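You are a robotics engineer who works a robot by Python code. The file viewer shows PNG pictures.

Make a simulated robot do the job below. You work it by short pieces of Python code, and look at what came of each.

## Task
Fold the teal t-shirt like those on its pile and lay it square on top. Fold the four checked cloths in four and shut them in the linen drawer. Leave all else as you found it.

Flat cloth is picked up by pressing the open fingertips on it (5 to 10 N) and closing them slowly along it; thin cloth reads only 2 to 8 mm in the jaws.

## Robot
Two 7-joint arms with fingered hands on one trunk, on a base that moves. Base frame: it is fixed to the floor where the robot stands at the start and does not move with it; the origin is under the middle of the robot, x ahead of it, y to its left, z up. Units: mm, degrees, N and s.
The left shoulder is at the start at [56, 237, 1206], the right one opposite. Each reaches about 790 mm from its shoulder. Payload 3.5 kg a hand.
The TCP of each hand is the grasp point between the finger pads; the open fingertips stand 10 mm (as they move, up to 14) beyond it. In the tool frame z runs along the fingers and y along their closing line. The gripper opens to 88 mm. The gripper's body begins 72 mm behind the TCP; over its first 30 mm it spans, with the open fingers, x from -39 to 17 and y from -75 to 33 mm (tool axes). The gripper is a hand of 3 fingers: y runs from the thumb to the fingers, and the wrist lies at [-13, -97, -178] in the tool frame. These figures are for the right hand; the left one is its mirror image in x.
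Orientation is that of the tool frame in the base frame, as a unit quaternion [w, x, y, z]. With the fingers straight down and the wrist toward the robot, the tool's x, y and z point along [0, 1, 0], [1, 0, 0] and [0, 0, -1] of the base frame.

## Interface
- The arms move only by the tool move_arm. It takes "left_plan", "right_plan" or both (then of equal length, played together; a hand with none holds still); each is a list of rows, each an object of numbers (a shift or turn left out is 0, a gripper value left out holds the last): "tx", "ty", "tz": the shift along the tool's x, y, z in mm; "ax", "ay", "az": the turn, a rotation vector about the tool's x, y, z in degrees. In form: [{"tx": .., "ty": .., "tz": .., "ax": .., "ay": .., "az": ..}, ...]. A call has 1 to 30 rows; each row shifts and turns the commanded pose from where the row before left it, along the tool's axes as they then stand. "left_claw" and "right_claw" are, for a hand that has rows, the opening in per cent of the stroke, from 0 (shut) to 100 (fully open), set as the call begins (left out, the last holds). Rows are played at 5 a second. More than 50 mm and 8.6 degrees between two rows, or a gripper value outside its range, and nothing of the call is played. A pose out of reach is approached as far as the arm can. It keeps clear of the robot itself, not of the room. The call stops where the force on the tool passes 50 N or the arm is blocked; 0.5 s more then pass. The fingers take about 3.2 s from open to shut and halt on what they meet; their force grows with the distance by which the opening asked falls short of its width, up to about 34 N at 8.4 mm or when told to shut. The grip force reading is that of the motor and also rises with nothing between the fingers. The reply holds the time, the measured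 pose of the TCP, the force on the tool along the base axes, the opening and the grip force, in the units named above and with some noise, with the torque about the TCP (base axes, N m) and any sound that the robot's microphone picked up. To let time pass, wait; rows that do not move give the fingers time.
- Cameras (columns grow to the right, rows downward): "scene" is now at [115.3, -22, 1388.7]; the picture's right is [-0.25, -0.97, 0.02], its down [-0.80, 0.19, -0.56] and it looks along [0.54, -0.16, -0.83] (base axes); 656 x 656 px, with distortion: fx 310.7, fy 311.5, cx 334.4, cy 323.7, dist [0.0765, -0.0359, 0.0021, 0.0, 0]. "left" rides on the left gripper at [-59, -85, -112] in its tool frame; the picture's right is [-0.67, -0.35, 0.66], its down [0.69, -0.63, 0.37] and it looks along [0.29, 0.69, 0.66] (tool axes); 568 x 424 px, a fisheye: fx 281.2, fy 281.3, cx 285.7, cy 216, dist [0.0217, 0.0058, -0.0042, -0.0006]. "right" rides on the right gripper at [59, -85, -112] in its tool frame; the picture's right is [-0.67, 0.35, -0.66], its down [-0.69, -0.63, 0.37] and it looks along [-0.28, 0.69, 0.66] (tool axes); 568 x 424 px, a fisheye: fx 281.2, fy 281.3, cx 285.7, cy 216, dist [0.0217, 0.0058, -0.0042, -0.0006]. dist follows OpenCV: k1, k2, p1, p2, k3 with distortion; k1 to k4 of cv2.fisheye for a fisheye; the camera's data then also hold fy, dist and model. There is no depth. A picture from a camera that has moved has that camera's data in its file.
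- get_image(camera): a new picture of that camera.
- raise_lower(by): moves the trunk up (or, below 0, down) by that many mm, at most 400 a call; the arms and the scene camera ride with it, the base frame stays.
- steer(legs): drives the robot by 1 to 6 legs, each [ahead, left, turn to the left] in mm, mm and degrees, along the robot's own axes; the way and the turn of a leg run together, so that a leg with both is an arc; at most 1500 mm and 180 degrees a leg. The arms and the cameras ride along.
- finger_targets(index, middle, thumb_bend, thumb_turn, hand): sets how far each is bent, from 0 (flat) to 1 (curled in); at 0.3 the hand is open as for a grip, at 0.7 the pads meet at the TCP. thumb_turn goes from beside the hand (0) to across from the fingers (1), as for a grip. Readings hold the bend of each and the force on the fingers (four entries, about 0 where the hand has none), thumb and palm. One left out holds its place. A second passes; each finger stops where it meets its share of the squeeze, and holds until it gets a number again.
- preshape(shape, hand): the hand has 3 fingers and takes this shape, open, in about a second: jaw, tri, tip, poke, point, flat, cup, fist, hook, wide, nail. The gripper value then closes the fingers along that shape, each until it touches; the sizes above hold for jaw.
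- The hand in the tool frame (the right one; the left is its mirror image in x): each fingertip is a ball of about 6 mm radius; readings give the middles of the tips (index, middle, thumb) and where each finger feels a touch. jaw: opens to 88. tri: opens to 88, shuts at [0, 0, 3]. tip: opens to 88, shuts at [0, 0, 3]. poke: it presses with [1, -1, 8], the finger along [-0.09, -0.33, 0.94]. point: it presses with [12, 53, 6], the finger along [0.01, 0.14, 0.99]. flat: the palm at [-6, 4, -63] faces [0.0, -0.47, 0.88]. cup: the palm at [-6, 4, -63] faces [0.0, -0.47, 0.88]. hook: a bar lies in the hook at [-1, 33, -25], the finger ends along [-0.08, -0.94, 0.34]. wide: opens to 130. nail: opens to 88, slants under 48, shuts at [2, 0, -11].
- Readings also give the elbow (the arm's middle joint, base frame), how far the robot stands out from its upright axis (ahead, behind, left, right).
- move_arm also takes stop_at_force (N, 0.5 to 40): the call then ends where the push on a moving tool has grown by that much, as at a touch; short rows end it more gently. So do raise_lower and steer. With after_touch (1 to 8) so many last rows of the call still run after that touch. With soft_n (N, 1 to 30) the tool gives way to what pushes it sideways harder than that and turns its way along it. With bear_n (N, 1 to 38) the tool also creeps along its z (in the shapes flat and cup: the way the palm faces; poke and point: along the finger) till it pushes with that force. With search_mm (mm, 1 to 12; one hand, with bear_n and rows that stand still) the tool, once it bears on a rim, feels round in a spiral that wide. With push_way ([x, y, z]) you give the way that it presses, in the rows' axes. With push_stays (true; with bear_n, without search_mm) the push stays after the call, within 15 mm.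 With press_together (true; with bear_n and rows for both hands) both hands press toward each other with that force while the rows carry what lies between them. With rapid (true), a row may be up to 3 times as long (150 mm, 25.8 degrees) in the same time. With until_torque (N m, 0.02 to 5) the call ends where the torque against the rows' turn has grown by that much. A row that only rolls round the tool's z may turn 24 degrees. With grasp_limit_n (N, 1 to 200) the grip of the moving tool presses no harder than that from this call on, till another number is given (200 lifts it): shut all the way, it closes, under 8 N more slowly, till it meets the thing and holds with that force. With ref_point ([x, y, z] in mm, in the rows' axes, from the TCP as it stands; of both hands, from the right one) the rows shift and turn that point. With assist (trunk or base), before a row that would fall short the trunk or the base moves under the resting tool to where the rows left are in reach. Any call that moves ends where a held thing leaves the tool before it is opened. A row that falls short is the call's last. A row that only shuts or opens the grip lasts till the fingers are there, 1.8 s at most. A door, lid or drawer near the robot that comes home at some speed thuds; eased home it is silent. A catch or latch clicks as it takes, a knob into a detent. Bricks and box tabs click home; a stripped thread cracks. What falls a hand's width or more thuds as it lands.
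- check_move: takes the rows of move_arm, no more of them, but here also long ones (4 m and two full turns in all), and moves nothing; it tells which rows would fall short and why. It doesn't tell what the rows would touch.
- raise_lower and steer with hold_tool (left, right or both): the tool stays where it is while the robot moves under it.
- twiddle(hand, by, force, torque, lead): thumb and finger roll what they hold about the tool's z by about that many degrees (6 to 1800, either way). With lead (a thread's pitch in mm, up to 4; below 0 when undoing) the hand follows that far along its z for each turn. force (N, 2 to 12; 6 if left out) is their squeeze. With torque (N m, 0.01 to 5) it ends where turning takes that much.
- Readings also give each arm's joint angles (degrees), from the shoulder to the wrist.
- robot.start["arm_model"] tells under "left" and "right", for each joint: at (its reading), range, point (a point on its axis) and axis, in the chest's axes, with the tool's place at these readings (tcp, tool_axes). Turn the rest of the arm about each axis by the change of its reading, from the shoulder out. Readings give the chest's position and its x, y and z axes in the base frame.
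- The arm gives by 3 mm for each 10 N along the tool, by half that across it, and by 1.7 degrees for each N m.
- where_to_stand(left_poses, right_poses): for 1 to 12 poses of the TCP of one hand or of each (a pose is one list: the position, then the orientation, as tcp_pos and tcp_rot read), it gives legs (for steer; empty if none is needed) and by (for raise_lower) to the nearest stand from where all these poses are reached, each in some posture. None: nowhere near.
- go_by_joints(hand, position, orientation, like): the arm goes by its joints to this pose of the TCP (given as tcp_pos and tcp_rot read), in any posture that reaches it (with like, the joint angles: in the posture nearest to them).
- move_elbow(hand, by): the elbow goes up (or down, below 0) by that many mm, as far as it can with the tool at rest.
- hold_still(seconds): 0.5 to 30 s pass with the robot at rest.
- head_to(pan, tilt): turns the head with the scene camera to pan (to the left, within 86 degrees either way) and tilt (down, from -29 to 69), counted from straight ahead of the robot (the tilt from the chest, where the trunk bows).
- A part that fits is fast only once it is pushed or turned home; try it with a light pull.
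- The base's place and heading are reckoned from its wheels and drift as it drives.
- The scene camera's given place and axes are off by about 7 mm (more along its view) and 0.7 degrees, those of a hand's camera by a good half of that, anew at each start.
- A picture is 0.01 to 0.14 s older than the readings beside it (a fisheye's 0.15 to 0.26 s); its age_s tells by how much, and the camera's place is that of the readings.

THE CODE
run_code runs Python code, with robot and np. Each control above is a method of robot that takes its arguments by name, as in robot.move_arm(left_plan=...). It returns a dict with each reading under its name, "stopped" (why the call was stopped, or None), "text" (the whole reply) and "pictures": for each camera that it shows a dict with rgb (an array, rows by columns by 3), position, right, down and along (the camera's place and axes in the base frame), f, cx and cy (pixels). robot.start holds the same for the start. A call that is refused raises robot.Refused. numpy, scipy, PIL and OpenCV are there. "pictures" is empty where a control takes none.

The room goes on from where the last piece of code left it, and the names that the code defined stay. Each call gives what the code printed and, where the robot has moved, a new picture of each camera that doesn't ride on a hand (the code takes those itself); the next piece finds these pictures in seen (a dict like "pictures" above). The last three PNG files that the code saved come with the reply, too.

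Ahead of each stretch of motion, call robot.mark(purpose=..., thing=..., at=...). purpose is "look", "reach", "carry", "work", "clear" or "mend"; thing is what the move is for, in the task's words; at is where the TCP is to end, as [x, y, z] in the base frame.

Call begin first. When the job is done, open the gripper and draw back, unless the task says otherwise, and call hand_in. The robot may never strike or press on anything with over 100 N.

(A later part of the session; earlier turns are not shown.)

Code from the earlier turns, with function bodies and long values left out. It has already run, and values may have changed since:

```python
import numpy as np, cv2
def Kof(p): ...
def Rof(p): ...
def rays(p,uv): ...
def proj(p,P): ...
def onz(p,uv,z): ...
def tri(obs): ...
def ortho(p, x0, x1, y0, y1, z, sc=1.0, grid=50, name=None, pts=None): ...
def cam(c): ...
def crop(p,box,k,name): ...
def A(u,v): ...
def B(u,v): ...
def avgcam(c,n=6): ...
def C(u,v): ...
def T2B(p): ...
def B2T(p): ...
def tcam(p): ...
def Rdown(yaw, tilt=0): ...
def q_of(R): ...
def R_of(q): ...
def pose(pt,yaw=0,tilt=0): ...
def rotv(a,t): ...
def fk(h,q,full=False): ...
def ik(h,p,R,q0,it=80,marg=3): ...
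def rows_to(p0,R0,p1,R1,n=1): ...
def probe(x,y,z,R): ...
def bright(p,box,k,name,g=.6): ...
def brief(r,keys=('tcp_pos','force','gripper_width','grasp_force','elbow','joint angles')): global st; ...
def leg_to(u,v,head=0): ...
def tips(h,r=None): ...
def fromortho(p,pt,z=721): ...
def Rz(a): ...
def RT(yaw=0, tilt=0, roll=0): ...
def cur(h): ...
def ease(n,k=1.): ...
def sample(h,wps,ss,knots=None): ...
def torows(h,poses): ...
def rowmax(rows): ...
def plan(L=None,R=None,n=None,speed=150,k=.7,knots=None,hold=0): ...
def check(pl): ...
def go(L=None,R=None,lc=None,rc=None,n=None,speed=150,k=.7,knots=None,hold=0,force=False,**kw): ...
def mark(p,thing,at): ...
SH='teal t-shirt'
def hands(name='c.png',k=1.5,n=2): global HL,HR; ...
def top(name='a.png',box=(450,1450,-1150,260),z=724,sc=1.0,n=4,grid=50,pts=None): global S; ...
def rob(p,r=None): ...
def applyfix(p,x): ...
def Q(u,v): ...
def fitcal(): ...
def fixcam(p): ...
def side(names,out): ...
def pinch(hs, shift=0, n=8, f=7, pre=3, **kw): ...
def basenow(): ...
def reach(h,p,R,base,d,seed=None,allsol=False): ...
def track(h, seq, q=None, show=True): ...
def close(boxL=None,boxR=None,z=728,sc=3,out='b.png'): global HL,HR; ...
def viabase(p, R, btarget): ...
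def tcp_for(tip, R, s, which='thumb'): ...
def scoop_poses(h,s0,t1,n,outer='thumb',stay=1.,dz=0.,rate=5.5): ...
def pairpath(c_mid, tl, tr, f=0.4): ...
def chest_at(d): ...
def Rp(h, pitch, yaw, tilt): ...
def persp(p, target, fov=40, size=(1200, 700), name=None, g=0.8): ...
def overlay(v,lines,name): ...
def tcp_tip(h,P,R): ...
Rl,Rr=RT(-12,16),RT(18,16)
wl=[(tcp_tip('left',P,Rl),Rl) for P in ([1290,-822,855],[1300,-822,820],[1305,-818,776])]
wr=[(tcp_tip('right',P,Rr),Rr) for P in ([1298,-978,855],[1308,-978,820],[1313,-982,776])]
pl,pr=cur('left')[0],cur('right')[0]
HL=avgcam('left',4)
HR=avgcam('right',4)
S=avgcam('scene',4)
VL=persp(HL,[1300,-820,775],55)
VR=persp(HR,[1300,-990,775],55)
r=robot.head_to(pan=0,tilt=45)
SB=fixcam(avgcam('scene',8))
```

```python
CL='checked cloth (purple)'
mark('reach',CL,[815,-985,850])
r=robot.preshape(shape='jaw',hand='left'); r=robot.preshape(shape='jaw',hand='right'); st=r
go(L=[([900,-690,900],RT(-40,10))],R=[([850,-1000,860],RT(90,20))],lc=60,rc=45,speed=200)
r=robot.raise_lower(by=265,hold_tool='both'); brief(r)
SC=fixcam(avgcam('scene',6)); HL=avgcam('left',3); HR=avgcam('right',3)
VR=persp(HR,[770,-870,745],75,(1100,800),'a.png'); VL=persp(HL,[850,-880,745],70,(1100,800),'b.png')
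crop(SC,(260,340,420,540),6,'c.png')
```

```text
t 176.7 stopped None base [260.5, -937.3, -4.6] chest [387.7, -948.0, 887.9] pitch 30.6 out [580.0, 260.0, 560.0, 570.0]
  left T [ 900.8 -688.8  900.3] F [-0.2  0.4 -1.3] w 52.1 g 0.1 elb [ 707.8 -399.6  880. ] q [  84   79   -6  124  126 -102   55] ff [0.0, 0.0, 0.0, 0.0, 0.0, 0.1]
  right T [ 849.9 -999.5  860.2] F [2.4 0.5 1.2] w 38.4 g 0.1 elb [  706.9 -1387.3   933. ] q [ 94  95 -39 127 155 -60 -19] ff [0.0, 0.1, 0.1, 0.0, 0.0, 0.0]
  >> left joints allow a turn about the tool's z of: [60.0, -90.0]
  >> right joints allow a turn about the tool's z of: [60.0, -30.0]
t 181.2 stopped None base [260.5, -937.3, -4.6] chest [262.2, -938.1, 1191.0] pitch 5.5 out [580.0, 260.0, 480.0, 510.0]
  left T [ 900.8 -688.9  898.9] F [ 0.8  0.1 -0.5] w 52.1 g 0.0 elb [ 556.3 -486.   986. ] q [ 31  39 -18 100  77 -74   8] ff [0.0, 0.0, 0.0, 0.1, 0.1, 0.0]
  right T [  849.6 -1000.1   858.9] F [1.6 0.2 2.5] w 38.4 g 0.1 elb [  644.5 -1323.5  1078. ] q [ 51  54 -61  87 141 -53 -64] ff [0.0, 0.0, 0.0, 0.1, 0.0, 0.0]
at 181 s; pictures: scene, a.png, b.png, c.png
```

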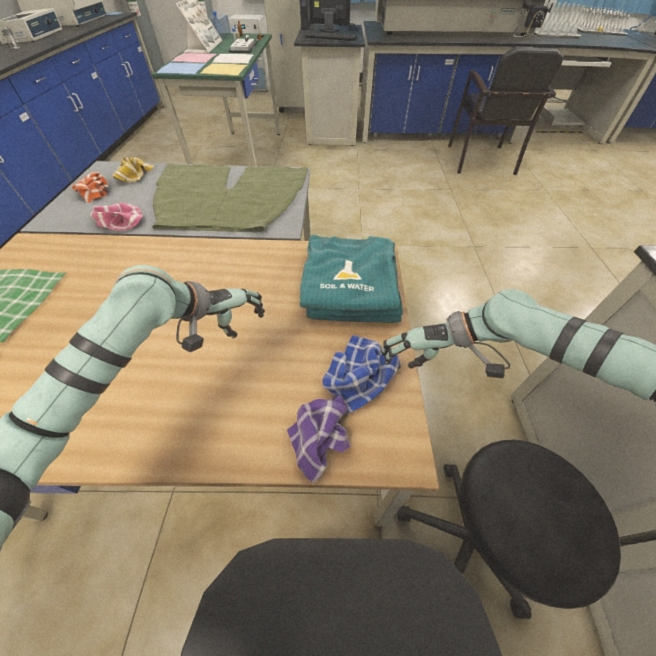

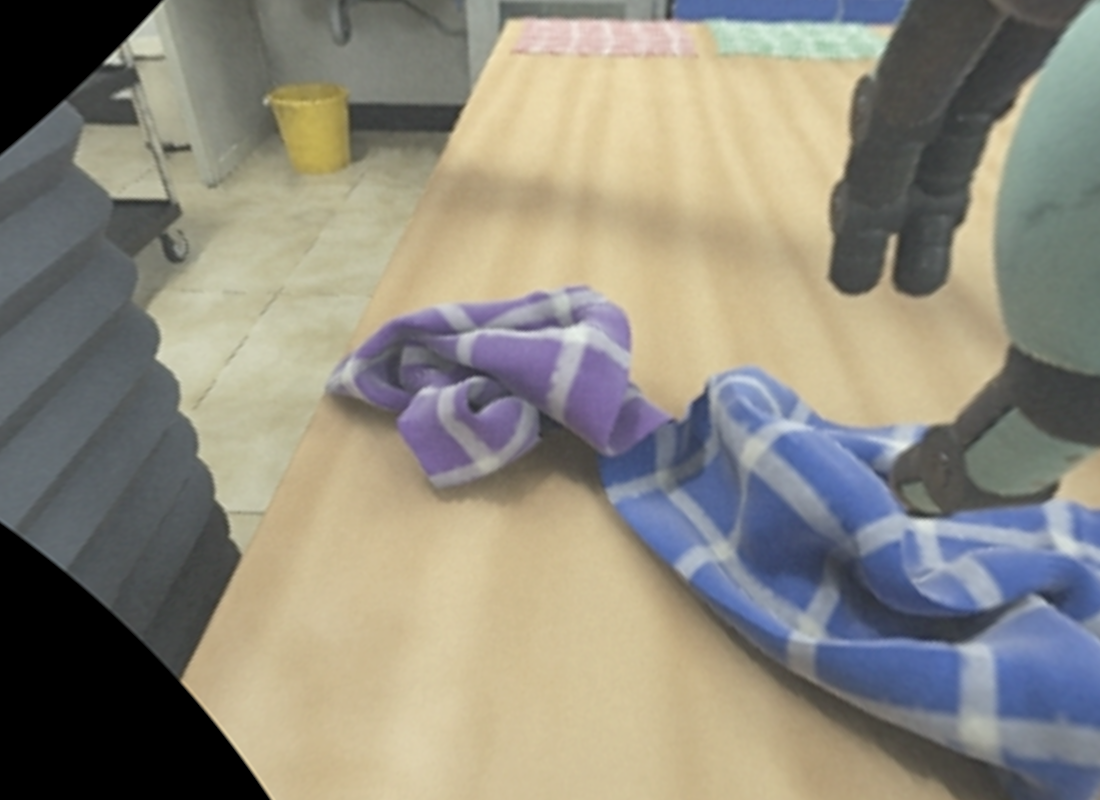

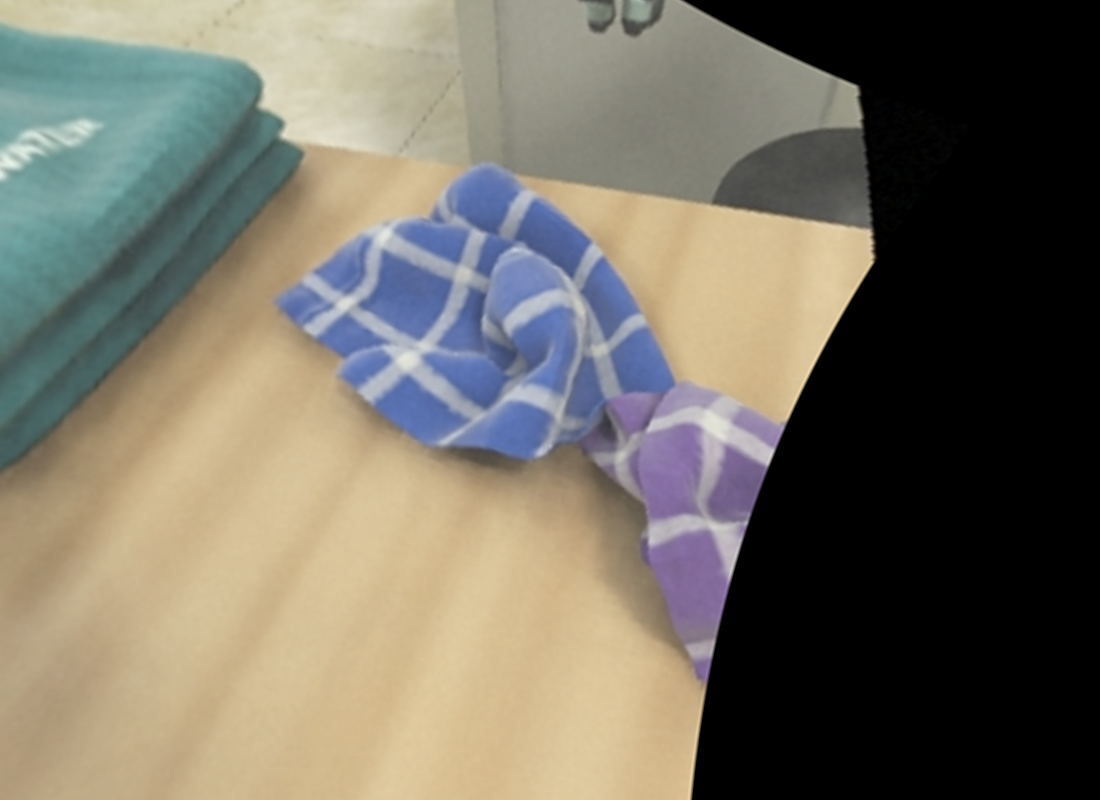

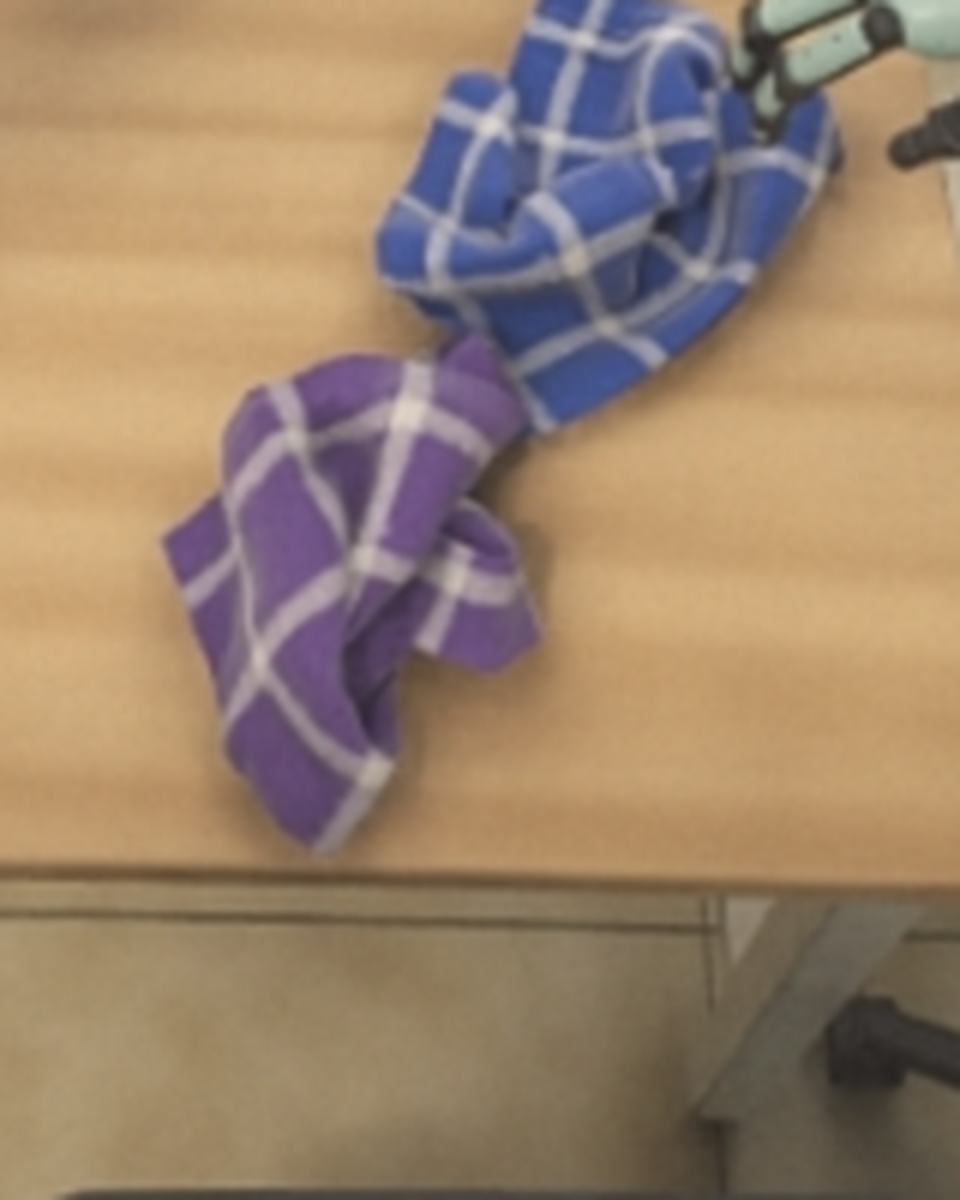

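```python
def fo(p,uvz): return proj(p,T2B(uvz))[0]
def T3(obs):
    X,e=tri(obs); print(B2T(X),e); return B2T(X)
E=T3([(SB,fo(SB,[1003,-915,735])),(VL,(277,300))])
T3([(SB,fo(SB,[967,-928,735])),(VL,(347,302))])
T3([(SB,fo(SB,[917,-914,735])),(VL,(418,347))])
T3([(SB,fo(SB,[979,-968,735])),(VL,(385,235))])
T3([(SB,fo(SB,[866,-846,735])),(VL,(530,458))])
T3([(SB,fo(SB,[830,-888,735])),(VL,(610,402)),(VR,(671,420))])
T3([(SB,fo(SB,[749,-782,735])),(VL,(704,683))])
ortho(tcam(SC),950,1450,-1150,-650,785,sc=2,grid=50,name='a.png')
```

```text
[1005.6 -915.3  732.1] [0.4 0.4]
[ 974.6 -929.3  726.7] [0.2 0.2]
[ 929.8 -916.   719.2] [0.4 0.4]
[ 966.5 -964.1  746.4] [0.8 0.8]
[ 851.5 -846.8  750.9] [4.7 4.7]
[ 823.3 -885.6  748.4] [2.2 2.2 2.3]
[ 757.7 -782.2  729.8] [8.1 8.1]
at 181 s; pictures: a.png
```

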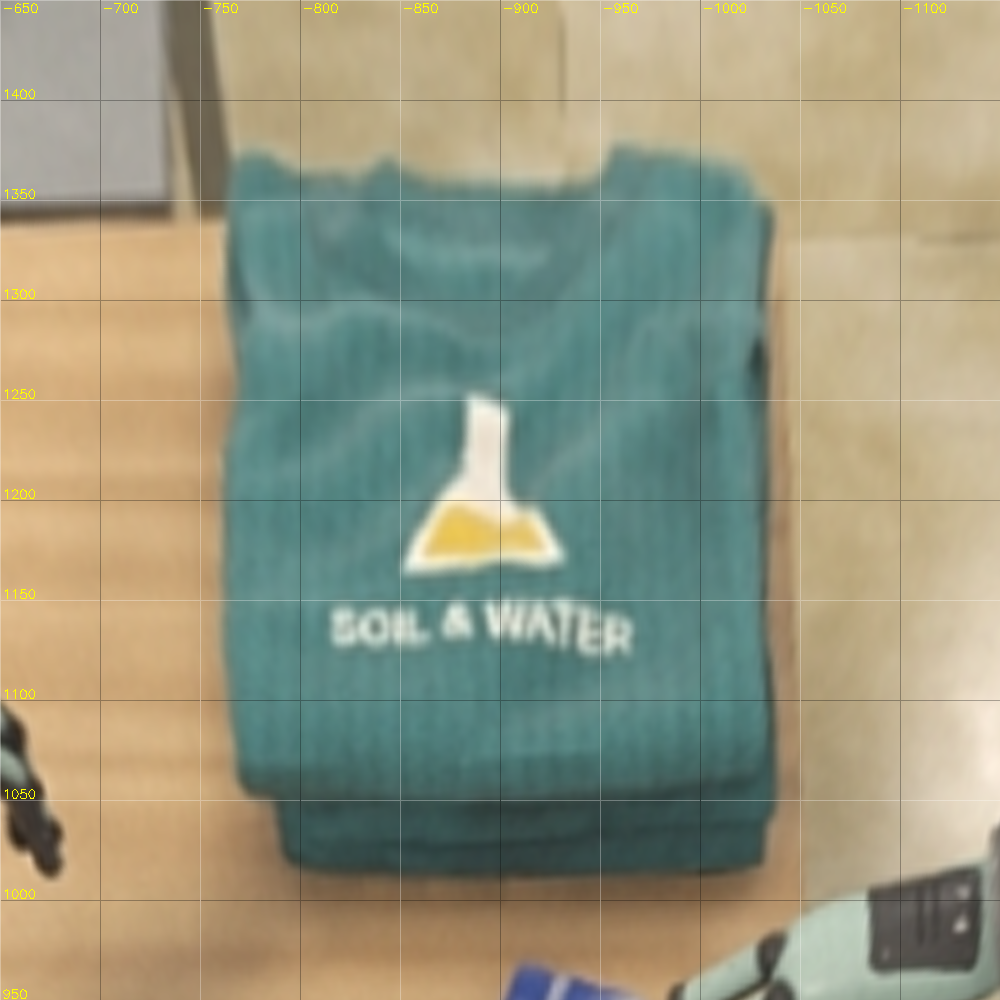

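```python
CL='checked cloth (blue)'
mark('reach',CL,[993,-922,731])
go(R=[[940,-945,830],([993,-922,765],RT(29))],rc=31,speed=150)
close(None,(920,1060,-1000,-850),z=728,sc=5)
```

```text
t 184.3 stopped None base [260.5, -937.3, -4.6] chest [262.9, -937.1, 1192.2] pitch 5.5 out [670.0, 260.0, 480.0, 330.0]
  left T [ 901.4 -687.8  899.9] F [-0.9  0.8  0. ] w 52.1 g 0.0 elb [ 556.3 -486.   988. ] q [ 31  39 -18 100  77 -74   8] ff [0.1, 0.0, 0.1, 0.0, 0.0, 0.1]
  right T [ 994.1 -921.6  766.1] F [ 1.3 -0.8  1.3] w 27.1 g 0.0 elb [  729.2 -1137.6  1104. ] q [  77   22 -102   51   72  -26   50] ff [0.1, 0.0, 0.0, 0.0, 0.1, 0.0]
  >> right joints allow a turn about the tool's z of: [0.0, 0.0]
at 184 s; pictures: scene, b.png
```

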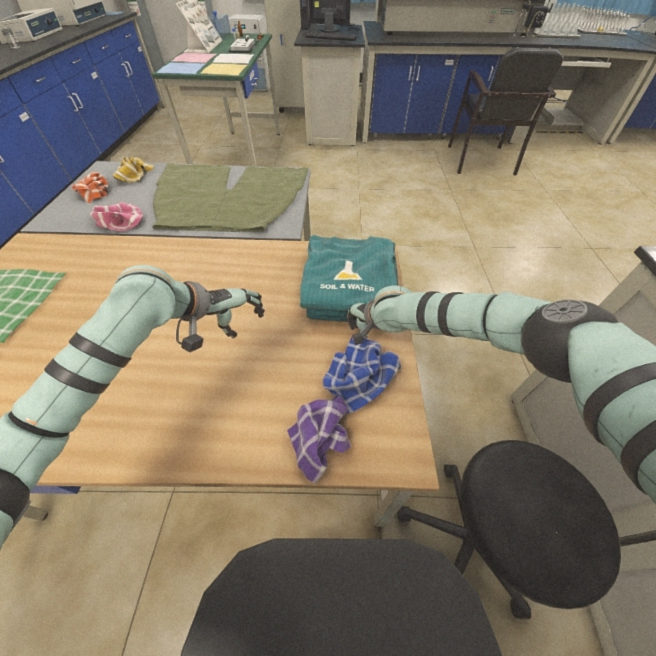

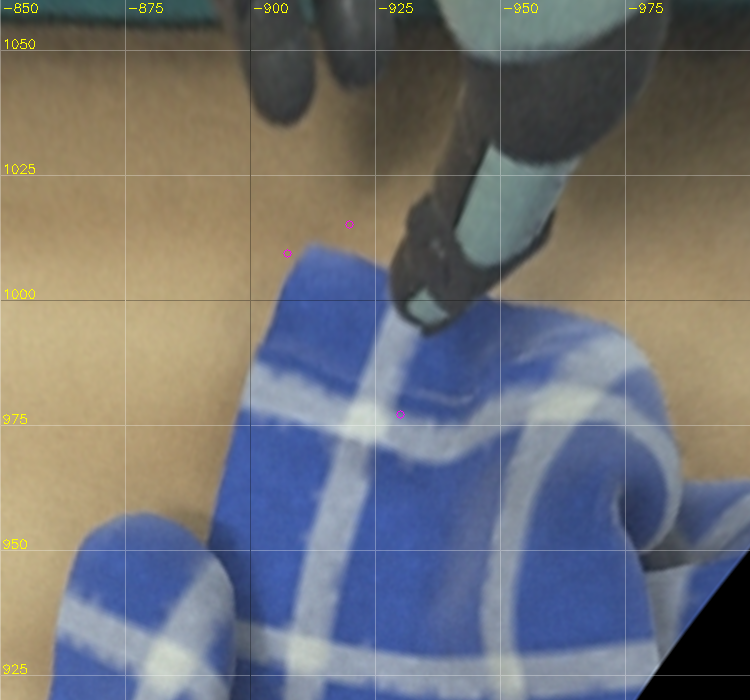

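```python
r=robot.move_elbow(hand='right',by=-100); brief(r)
go(R=[([995,-916,734],RT(29))],n=3)
mark('work',CL,[984,-922,731])
pinch(['right'],-12,n=5,f=6)
p=cur('right')[0]; mark('carry',CL,p+[0,0,40]); go(R=[p+[-8,0,40]],n=4)
hands()
```

```text
t 185.9 stopped None base [260.5, -937.3, -4.6] chest [262.5, -937.0, 1192.5] pitch 5.5 out [670.0, 260.0, 480.0, 330.0]
  left T [ 901.4 -687.8  900. ] F [-0.7  0.5  0.3] w 52.1 g 0.1 elb [ 556.3 -486.   988. ] q [ 31  39 -18 100  77 -74   7] ff [0.1, 0.0, 0.0, 0.0, 0.0, 0.0]
  right T [ 993.1 -921.9  766.3] F [1.7 0.5 0.7] w 27.1 g 0.0 elb [  675.4 -1134.2  1006. ] q [ 53  13 -41  51  48 -53  25] ff [0.0, 0.1, 0.1, 0.0, 0.0, 0.1]
t 186.9 stopped None base [260.5, -937.3, -4.6] chest [262.7, -936.7, 1192.5] pitch 5.5 out [670.0, 260.0, 480.0, 300.0]
  left T [ 901.4 -687.6  900. ] F [-0.5  0.4  0.4] w 52.1 g 0.1 elb [ 556.3 -486.   988. ] q [ 31  39 -18 100  77 -74   7] ff [0.0, 0.0, 0.0, 0.0, 0.0, 0.1]
  right T [ 995.8 -915.5  734.1] F [ 2.  -1.4  1.2] w 27.1 g 0.1 elb [  677.9 -1105.7  1011. ] q [ 55   9 -42  38  48 -44  18] ff [0.0, 0.1, 0.0, 0.1, 0.0, 0.0]
  >> right joints allow a turn about the tool's z of: [50.0, -10.0]
t 187.9 stopped None base [260.5, -937.3, -4.6] chest [262.5, -937.0, 1192.5] pitch 5.5 out [670.0, 260.0, 480.0, 300.0]
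  left T [ 901.3 -687.8  900. ] F [-0.5  0.5  0.3] w 52.1 g 0.1 elb [ 556.3 -486.   988. ] q [ 31  39 -18 100  77 -74   7] ff [0.0, 0.0, 0.0, 0.1, 0.0, 0.1]
  right T [ 996.  -915.8  730.8] F [ 2.2 -1.3  1. ] w 27.1 g 0.0 elb [  677.5 -1102.7  1012. ] q [ 56   8 -42  36  49 -42  17] ff [0.0, 0.0, 0.1, 0.0, 0.0, 0.1]
  >> left_mean force: [-0.49, 0.61, 0.37]
  >> right_mean force: [2.01, -1.56, 1.17]
  >> right joints allow a turn about the tool's z of: [50.0, 0.0]
t 189.6 stopped None base [260.5, -937.3, -4.6] chest [261.2, -936.8, 1192.6] pitch 5.4 out [650.0, 260.0, 480.0, 310.0]
  left T [ 900.8 -687.6  900.3] F [-0.6  0.4  0.4] w 52.1 g 0.0 elb [ 556.3 -486.   988. ] q [ 31  38 -18  99  77 -74   7] ff [0.0, 0.0, 0.0, 0.0, 0.0, 0.0]
  right T [ 985.3 -921.1  731.1] F [ 1.8 -1.4  7.8] w 0.0 g 23.3 elb [  669.5 -1119.8  1001. ] q [ 52  10 -42  43  46 -45  21] ff [0.1, 0.1, 0.0, 0.0, 0.0, 0.0]
  >> right joints allow a turn about the tool's z of: [50.0, -10.0]
t 191.6 stopped None base [260.5, -937.3, -4.6] chest [262.5, -937.1, 1192.5] pitch 5.5 out [640.0, 260.0, 480.0, 340.0]
  left T [ 901.3 -687.8  900.1] F [-0.6 -0.4  0.2] w 52.1 g 0.3 elb [ 556.3 -486.   988. ] q [ 31  39 -18 100  77 -74   7] ff [0.0, 0.1, 0.1, 0.0, 0.0, 0.0]
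  right T [ 977.1 -921.4  768.4] F [ 2.3 -0.1  0.2] w 0.0 g 3.1 elb [  664.7 -1145.6   995. ] q [ 50  14 -40  58  46 -57  29] ff [0.0, 0.0, 0.0, 0.1, 0.1, 0.0]
  >> right joints allow a turn about the tool's z of: [70.0, -40.0]
at 192 s; pictures: scene, c.png
```

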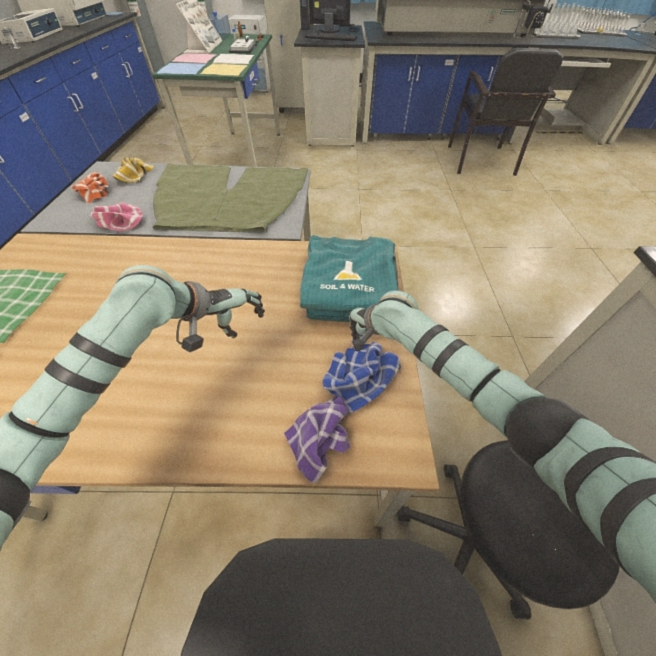

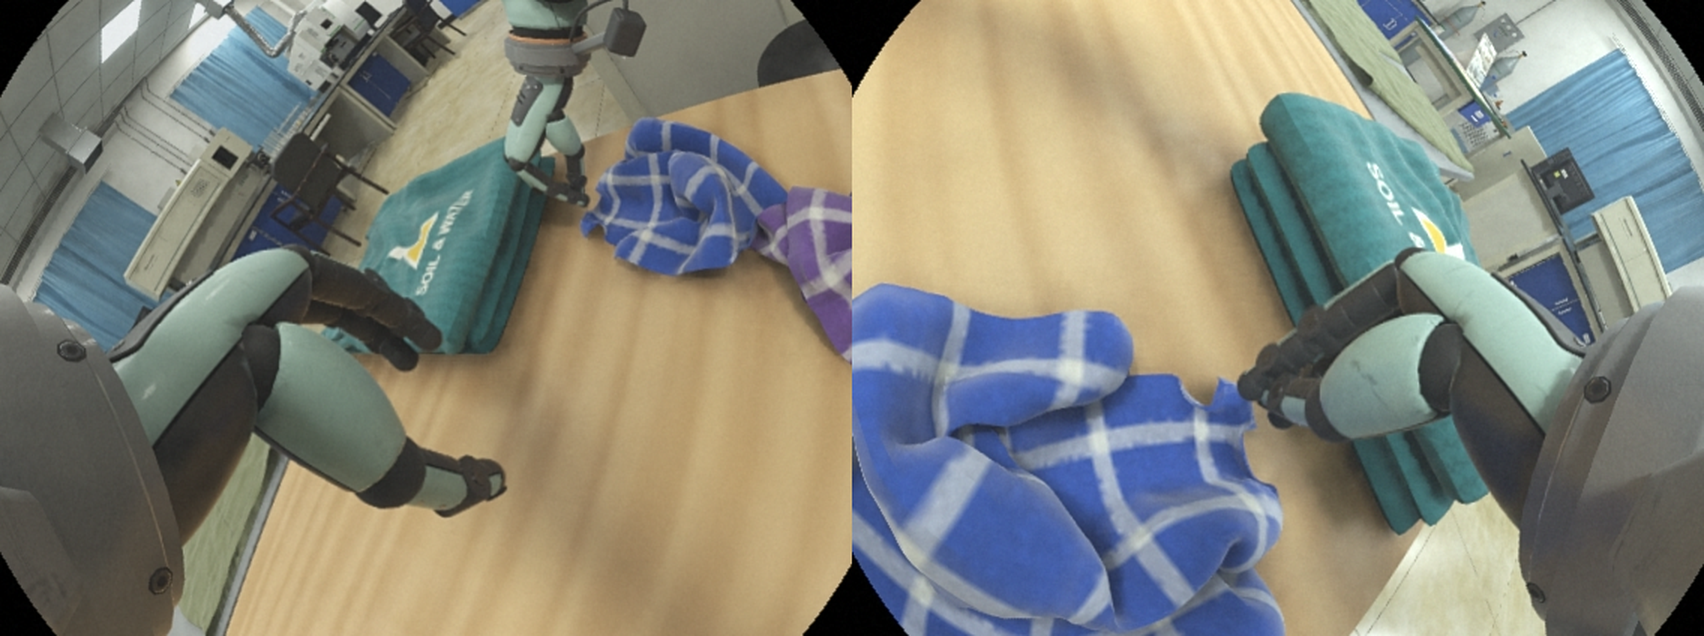

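```python
print(st['right_fingertips'],st['right_bend'])
close(None,(900,1040,-1000,-850),z=728,sc=6)
VL=persp(HL,[975,-920,735],30,(1000,700),'a.png')
```

```text
[[6.7, 0.7, 3.3], [-9.3, 1.5, 3.1], [-0.6, 4.2, 0.2]] [0.71, 0.71, 0.7, 1.0]
at 193 s; pictures: b.png, a.png
```

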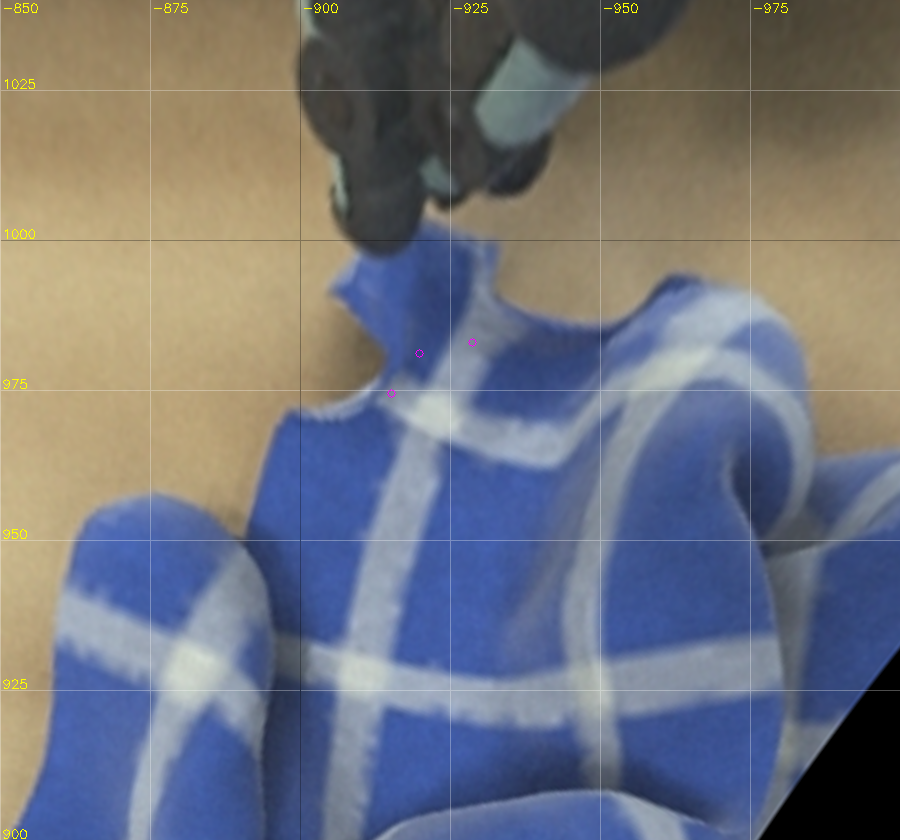

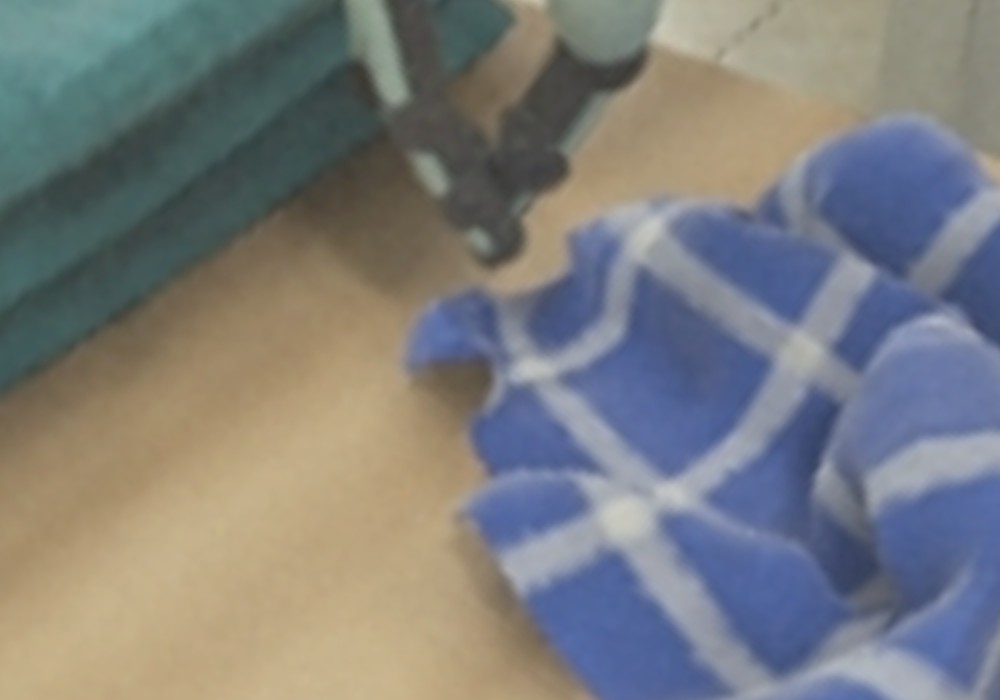

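```python
mark('mend',CL,[979,-920,731])
go(R=[[979,-920,768],([979,-920,732],RT(29))],rc=45,n=8,knots=[0,.55,1],k=0)
pinch(['right'],0,n=8,f=8,pre=4,grasp_limit_n=15)
print(st['right_fingertips'])
p=cur('right')[0]; go(R=[p+[-5,0,40]],n=4); print(st['right_fingertips'])
hands()
```

```text
t 196.2 stopped None base [260.5, -937.3, -4.6] chest [262.6, -937.0, 1192.5] pitch 5.5 out [660.0, 260.0, 480.0, 320.0]
  left T [ 901.4 -687.8  900.1] F [-0.7 -0.4  0.1] w 52.1 g 0.1 elb [ 556.3 -486.   988. ] q [ 31  39 -18 100  77 -74   7] ff [0.0, 0.0, 0.0, 0.0, 0.0, 0.1]
  right T [ 980.1 -920.6  731.9] F [ 1.3 -0.3  0.9] w 38.4 g 0.0 elb [  665.2 -1125.4   995. ] q [ 51  11 -42  47  45 -48  23] ff [0.1, 0.1, 0.0, 0.0, 0.1, 0.0]
  >> right joints allow a turn about the tool's z of: [60.0, -20.0]
t 197.6 stopped None base [260.5, -937.3, -4.6] chest [261.3, -936.8, 1192.5] pitch 5.4 out [660.0, 260.0, 480.0, 310.0]
  left T [ 901.  -687.7  900.2] F [-0.7 -0.1  0.6] w 52.1 g 0.0 elb [ 556.3 -486.   988. ] q [ 31  38 -18  99  77 -74   7] ff [0.0, 0.0, 0.1, 0.1, 0.0, 0.0]
  right T [ 979.5 -920.4  729.7] F [ 1.4 -0.3  8.1] w 40.3 g 0.1 elb [  666.8 -1122.2   997. ] q [ 51  11 -42  45  45 -47  22] ff [0.0, 0.0, 0.0, 0.1, 0.0, 0.0]
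  >> left_mean force: [-0.73, -0.15, 0.4]
  >> right_mean force: [1.02, -0.69, 6.61]
  >> right joints allow a turn about the tool's z of: [60.0, -20.0]
t 201.6 stopped None base [260.5, -937.3, -4.6] chest [261.0, -936.8, 1192.5] pitch 5.4 out [640.0, 260.0, 480.0, 310.0]
  left T [ 900.8 -687.7  900.4] F [-0.4  0.1  0.9] w 52.1 g 0.1 elb [ 556.3 -486.   988. ] q [ 31  38 -18  99  77 -74   7] ff [0.1, 0.0, 0.1, 0.0, 0.0, 0.0]
  right T [ 979.6 -919.5  730.8] F [-0.6 -0.1  7.9] w 0.0 g 14.6 elb [  665.9 -1123.3   996. ] q [ 51  11 -42  46  45 -47  22] ff [0.0, 1.2, 0.0, 0.1, 0.1, 0.1]
  >> left_mean force: [-0.4, 0.19, 0.82]
  >> right_mean force: [-0.08, 0.34, 7.94]
  >> right_touch: [-, [-8.5, -1.8, 11.0], -]
  >> right joints allow a turn about the tool's z of: [60.0, -20.0]
[[3.8, -5.2, 0.2], [-11.1, -0.9, 4.2], [-1.9, -7.5, 3.3]]
t 202.9 stopped None base [260.5, -937.3, -4.6] chest [262.5, -937.1, 1192.5] pitch 5.5 out [640.0, 260.0, 480.0, 340.0]
  left T [ 901.4 -687.9  900.2] F [-0.5  0.8 -1.5] w 52.1 g 0.0 elb [ 556.3 -486.   988. ] q [ 31  39 -18 100  77 -74   7] ff [0.1, 0.0, 0.0, 0.0, 0.1, 0.1]
  right T [ 974.2 -920.1  768. ] F [ 2.2 -1.4 -0.8] w 0.0 g 15.0 elb [  662.6 -1144.9   992. ] q [ 49  14 -40  59  46 -58  29] ff [0.0, 0.0, 0.0, 0.0, 0.1, 0.0]
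  >> right joints allow a turn about the tool's z of: [70.0, -40.0]
[[3.8, -5.2, 0.2], [-10.8, 0.5, 4.2], [-1.9, -7.5, 3.3]]
at 203 s; pictures: scene, c.png
```

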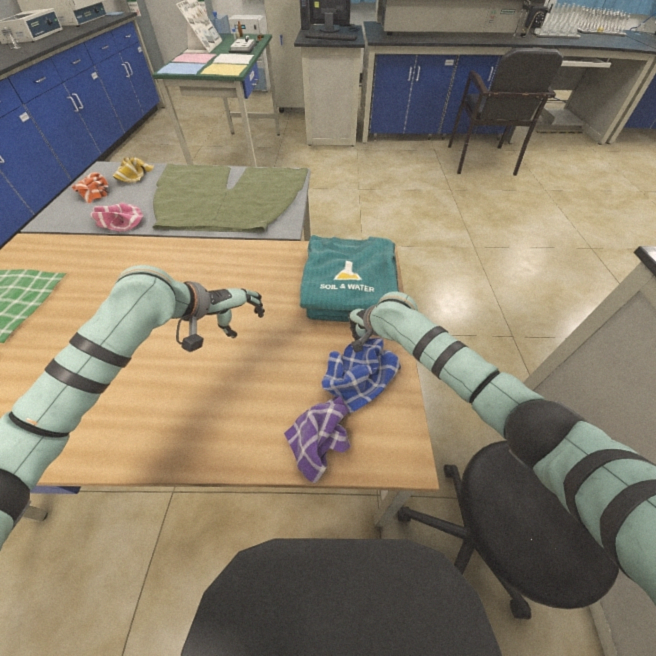

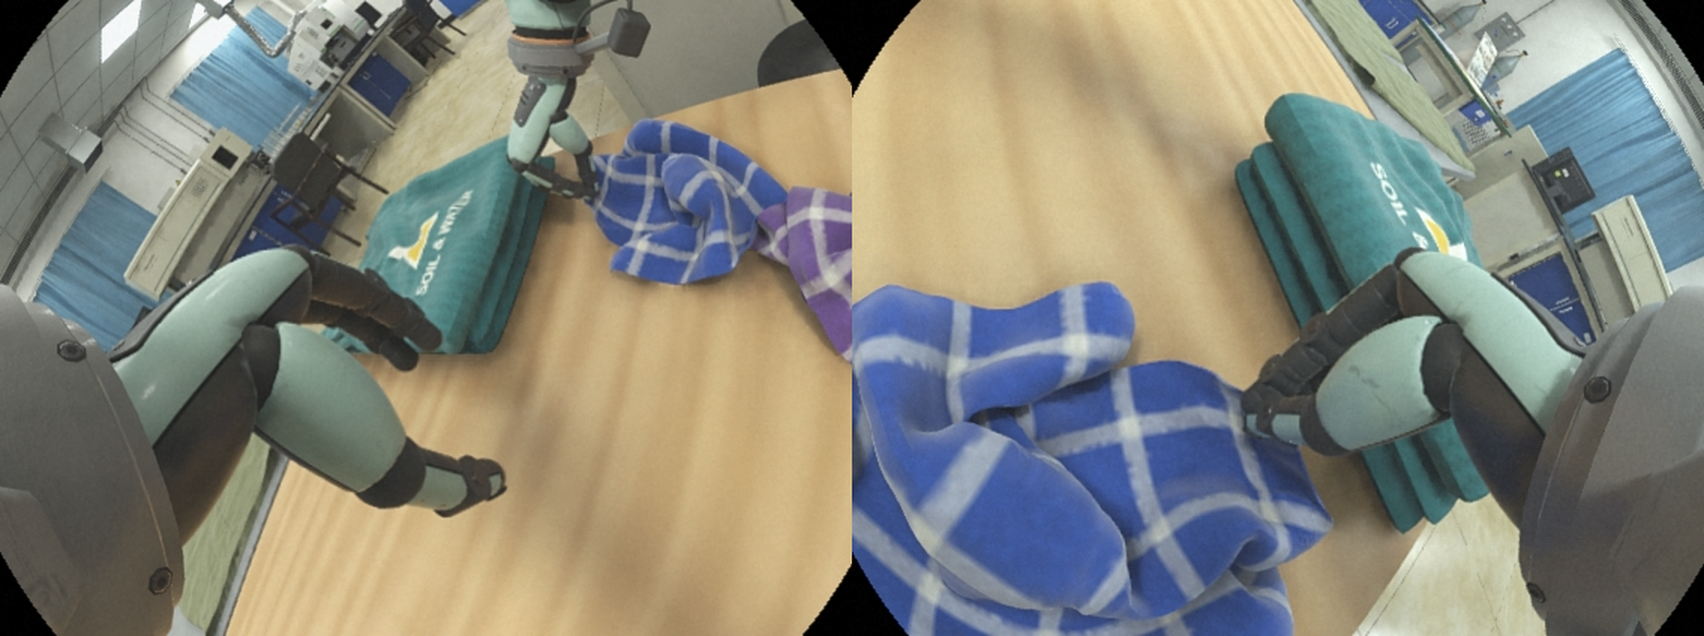

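```python
mark('carry',CL,[930,-880,1110])
go(R=[[965,-915,900],([930,-885,1110],RT(45,15))],speed=130)
def views(target,fov=60,name='a.png',size=(750,800)):
    global SC,HL,HR,VS,VL,VR
    SC=fixcam(avgcam('scene',4)); HL=avgcam('left',3); HR=avgcam('right',3)
    VS=persp(SC,target,fov*.55,size,'s.png',1); VL=persp(HL,target,fov,size,'l.png',1); side(['s.png','l.png'],name)
views([930,-885,930],70); hands()
```

```text
t 206.1 stopped None base [260.5, -937.3, -4.6] chest [262.5, -937.2, 1192.5] pitch 5.5 out [590.0, 260.0, 480.0, 380.0]
  left T [ 901.3 -687.9  900.1] F [-0.4  0.9 -1.5] w 52.1 g 0.1 elb [ 556.3 -486.   988. ] q [ 31  39 -18 100  77 -74   7] ff [0.0, 0.1, 0.0, 0.0, 0.1, 0.0]
  right T [ 930.4 -885.2 1110. ] F [ 2.3 -1.  -1.1] w 0.0 g 15.1 elb [  718.3 -1195.4  1094. ] q [ 66  29 -28 100  78 -94  45] ff [0.0, 0.0, 0.0, 0.1, 0.1, 0.0]
  >> right joints allow a turn about the tool's z of: [80.0, -120.0]
at 208 s; pictures: scene, a.png, c.png
```

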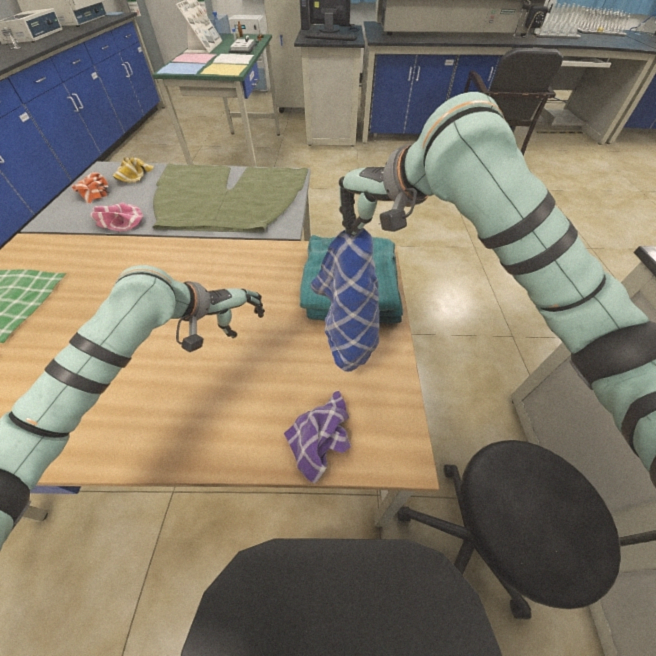

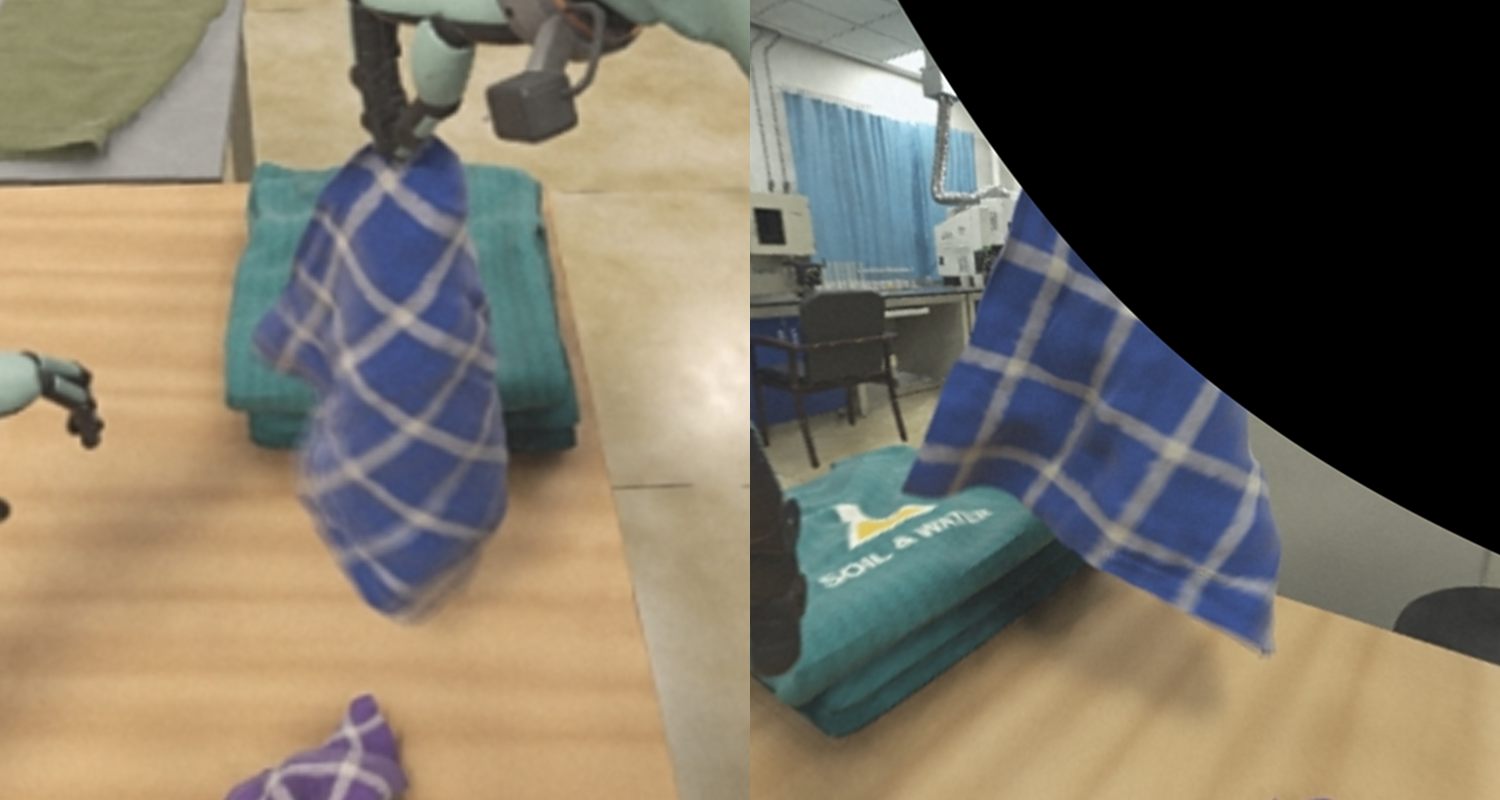

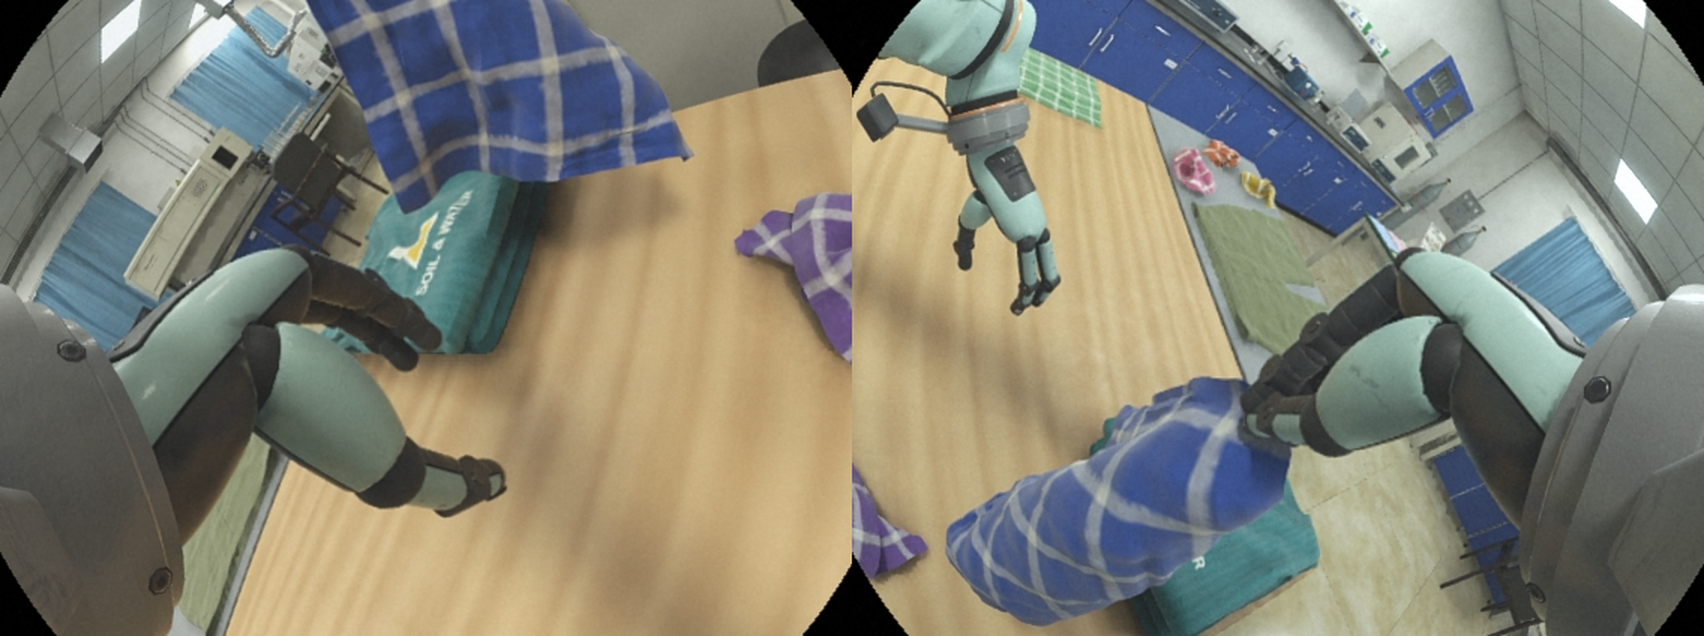

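```python
views([985,-850,900],45,size=(750,750))
a=cam('left');b=cam('left');print(np.abs(a['rgb'].astype(float)-b['rgb']).mean())
```

```text
12.055057744264328
at 211 s; pictures: a.png
```

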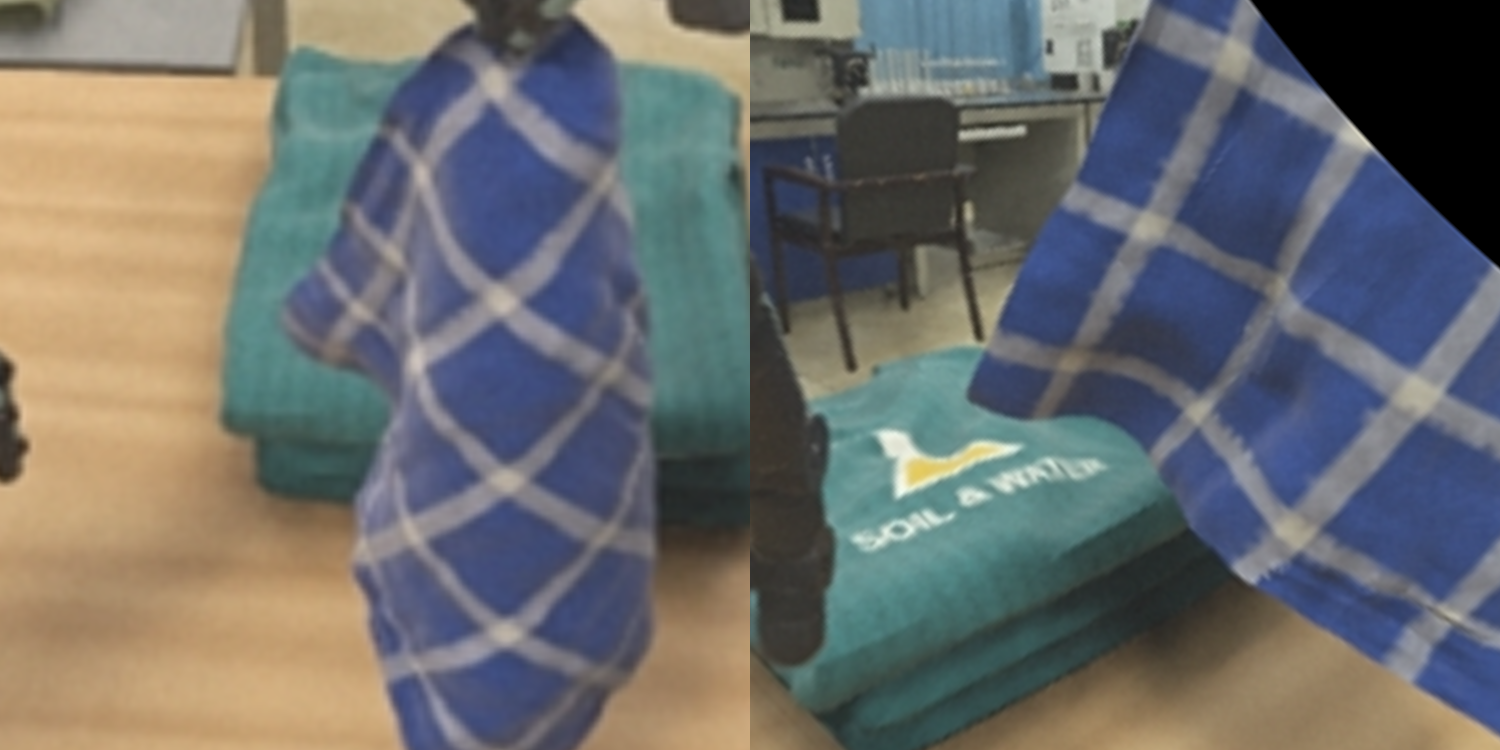

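```python
r=robot.hold_still(seconds=1.5); st=r
views([985,-850,900],45,size=(750,750))
def chg(c='left'):
    a=cv2.GaussianBlur(cam(c)['rgb'].astype(float),(0,0),2);b=cv2.GaussianBlur(cam(c)['rgb'].astype(float),(0,0),2); return (np.abs(a-b).max(2)>25).sum()
print(chg())
```

```text
0
at 213 s; pictures: scene, a.png
```

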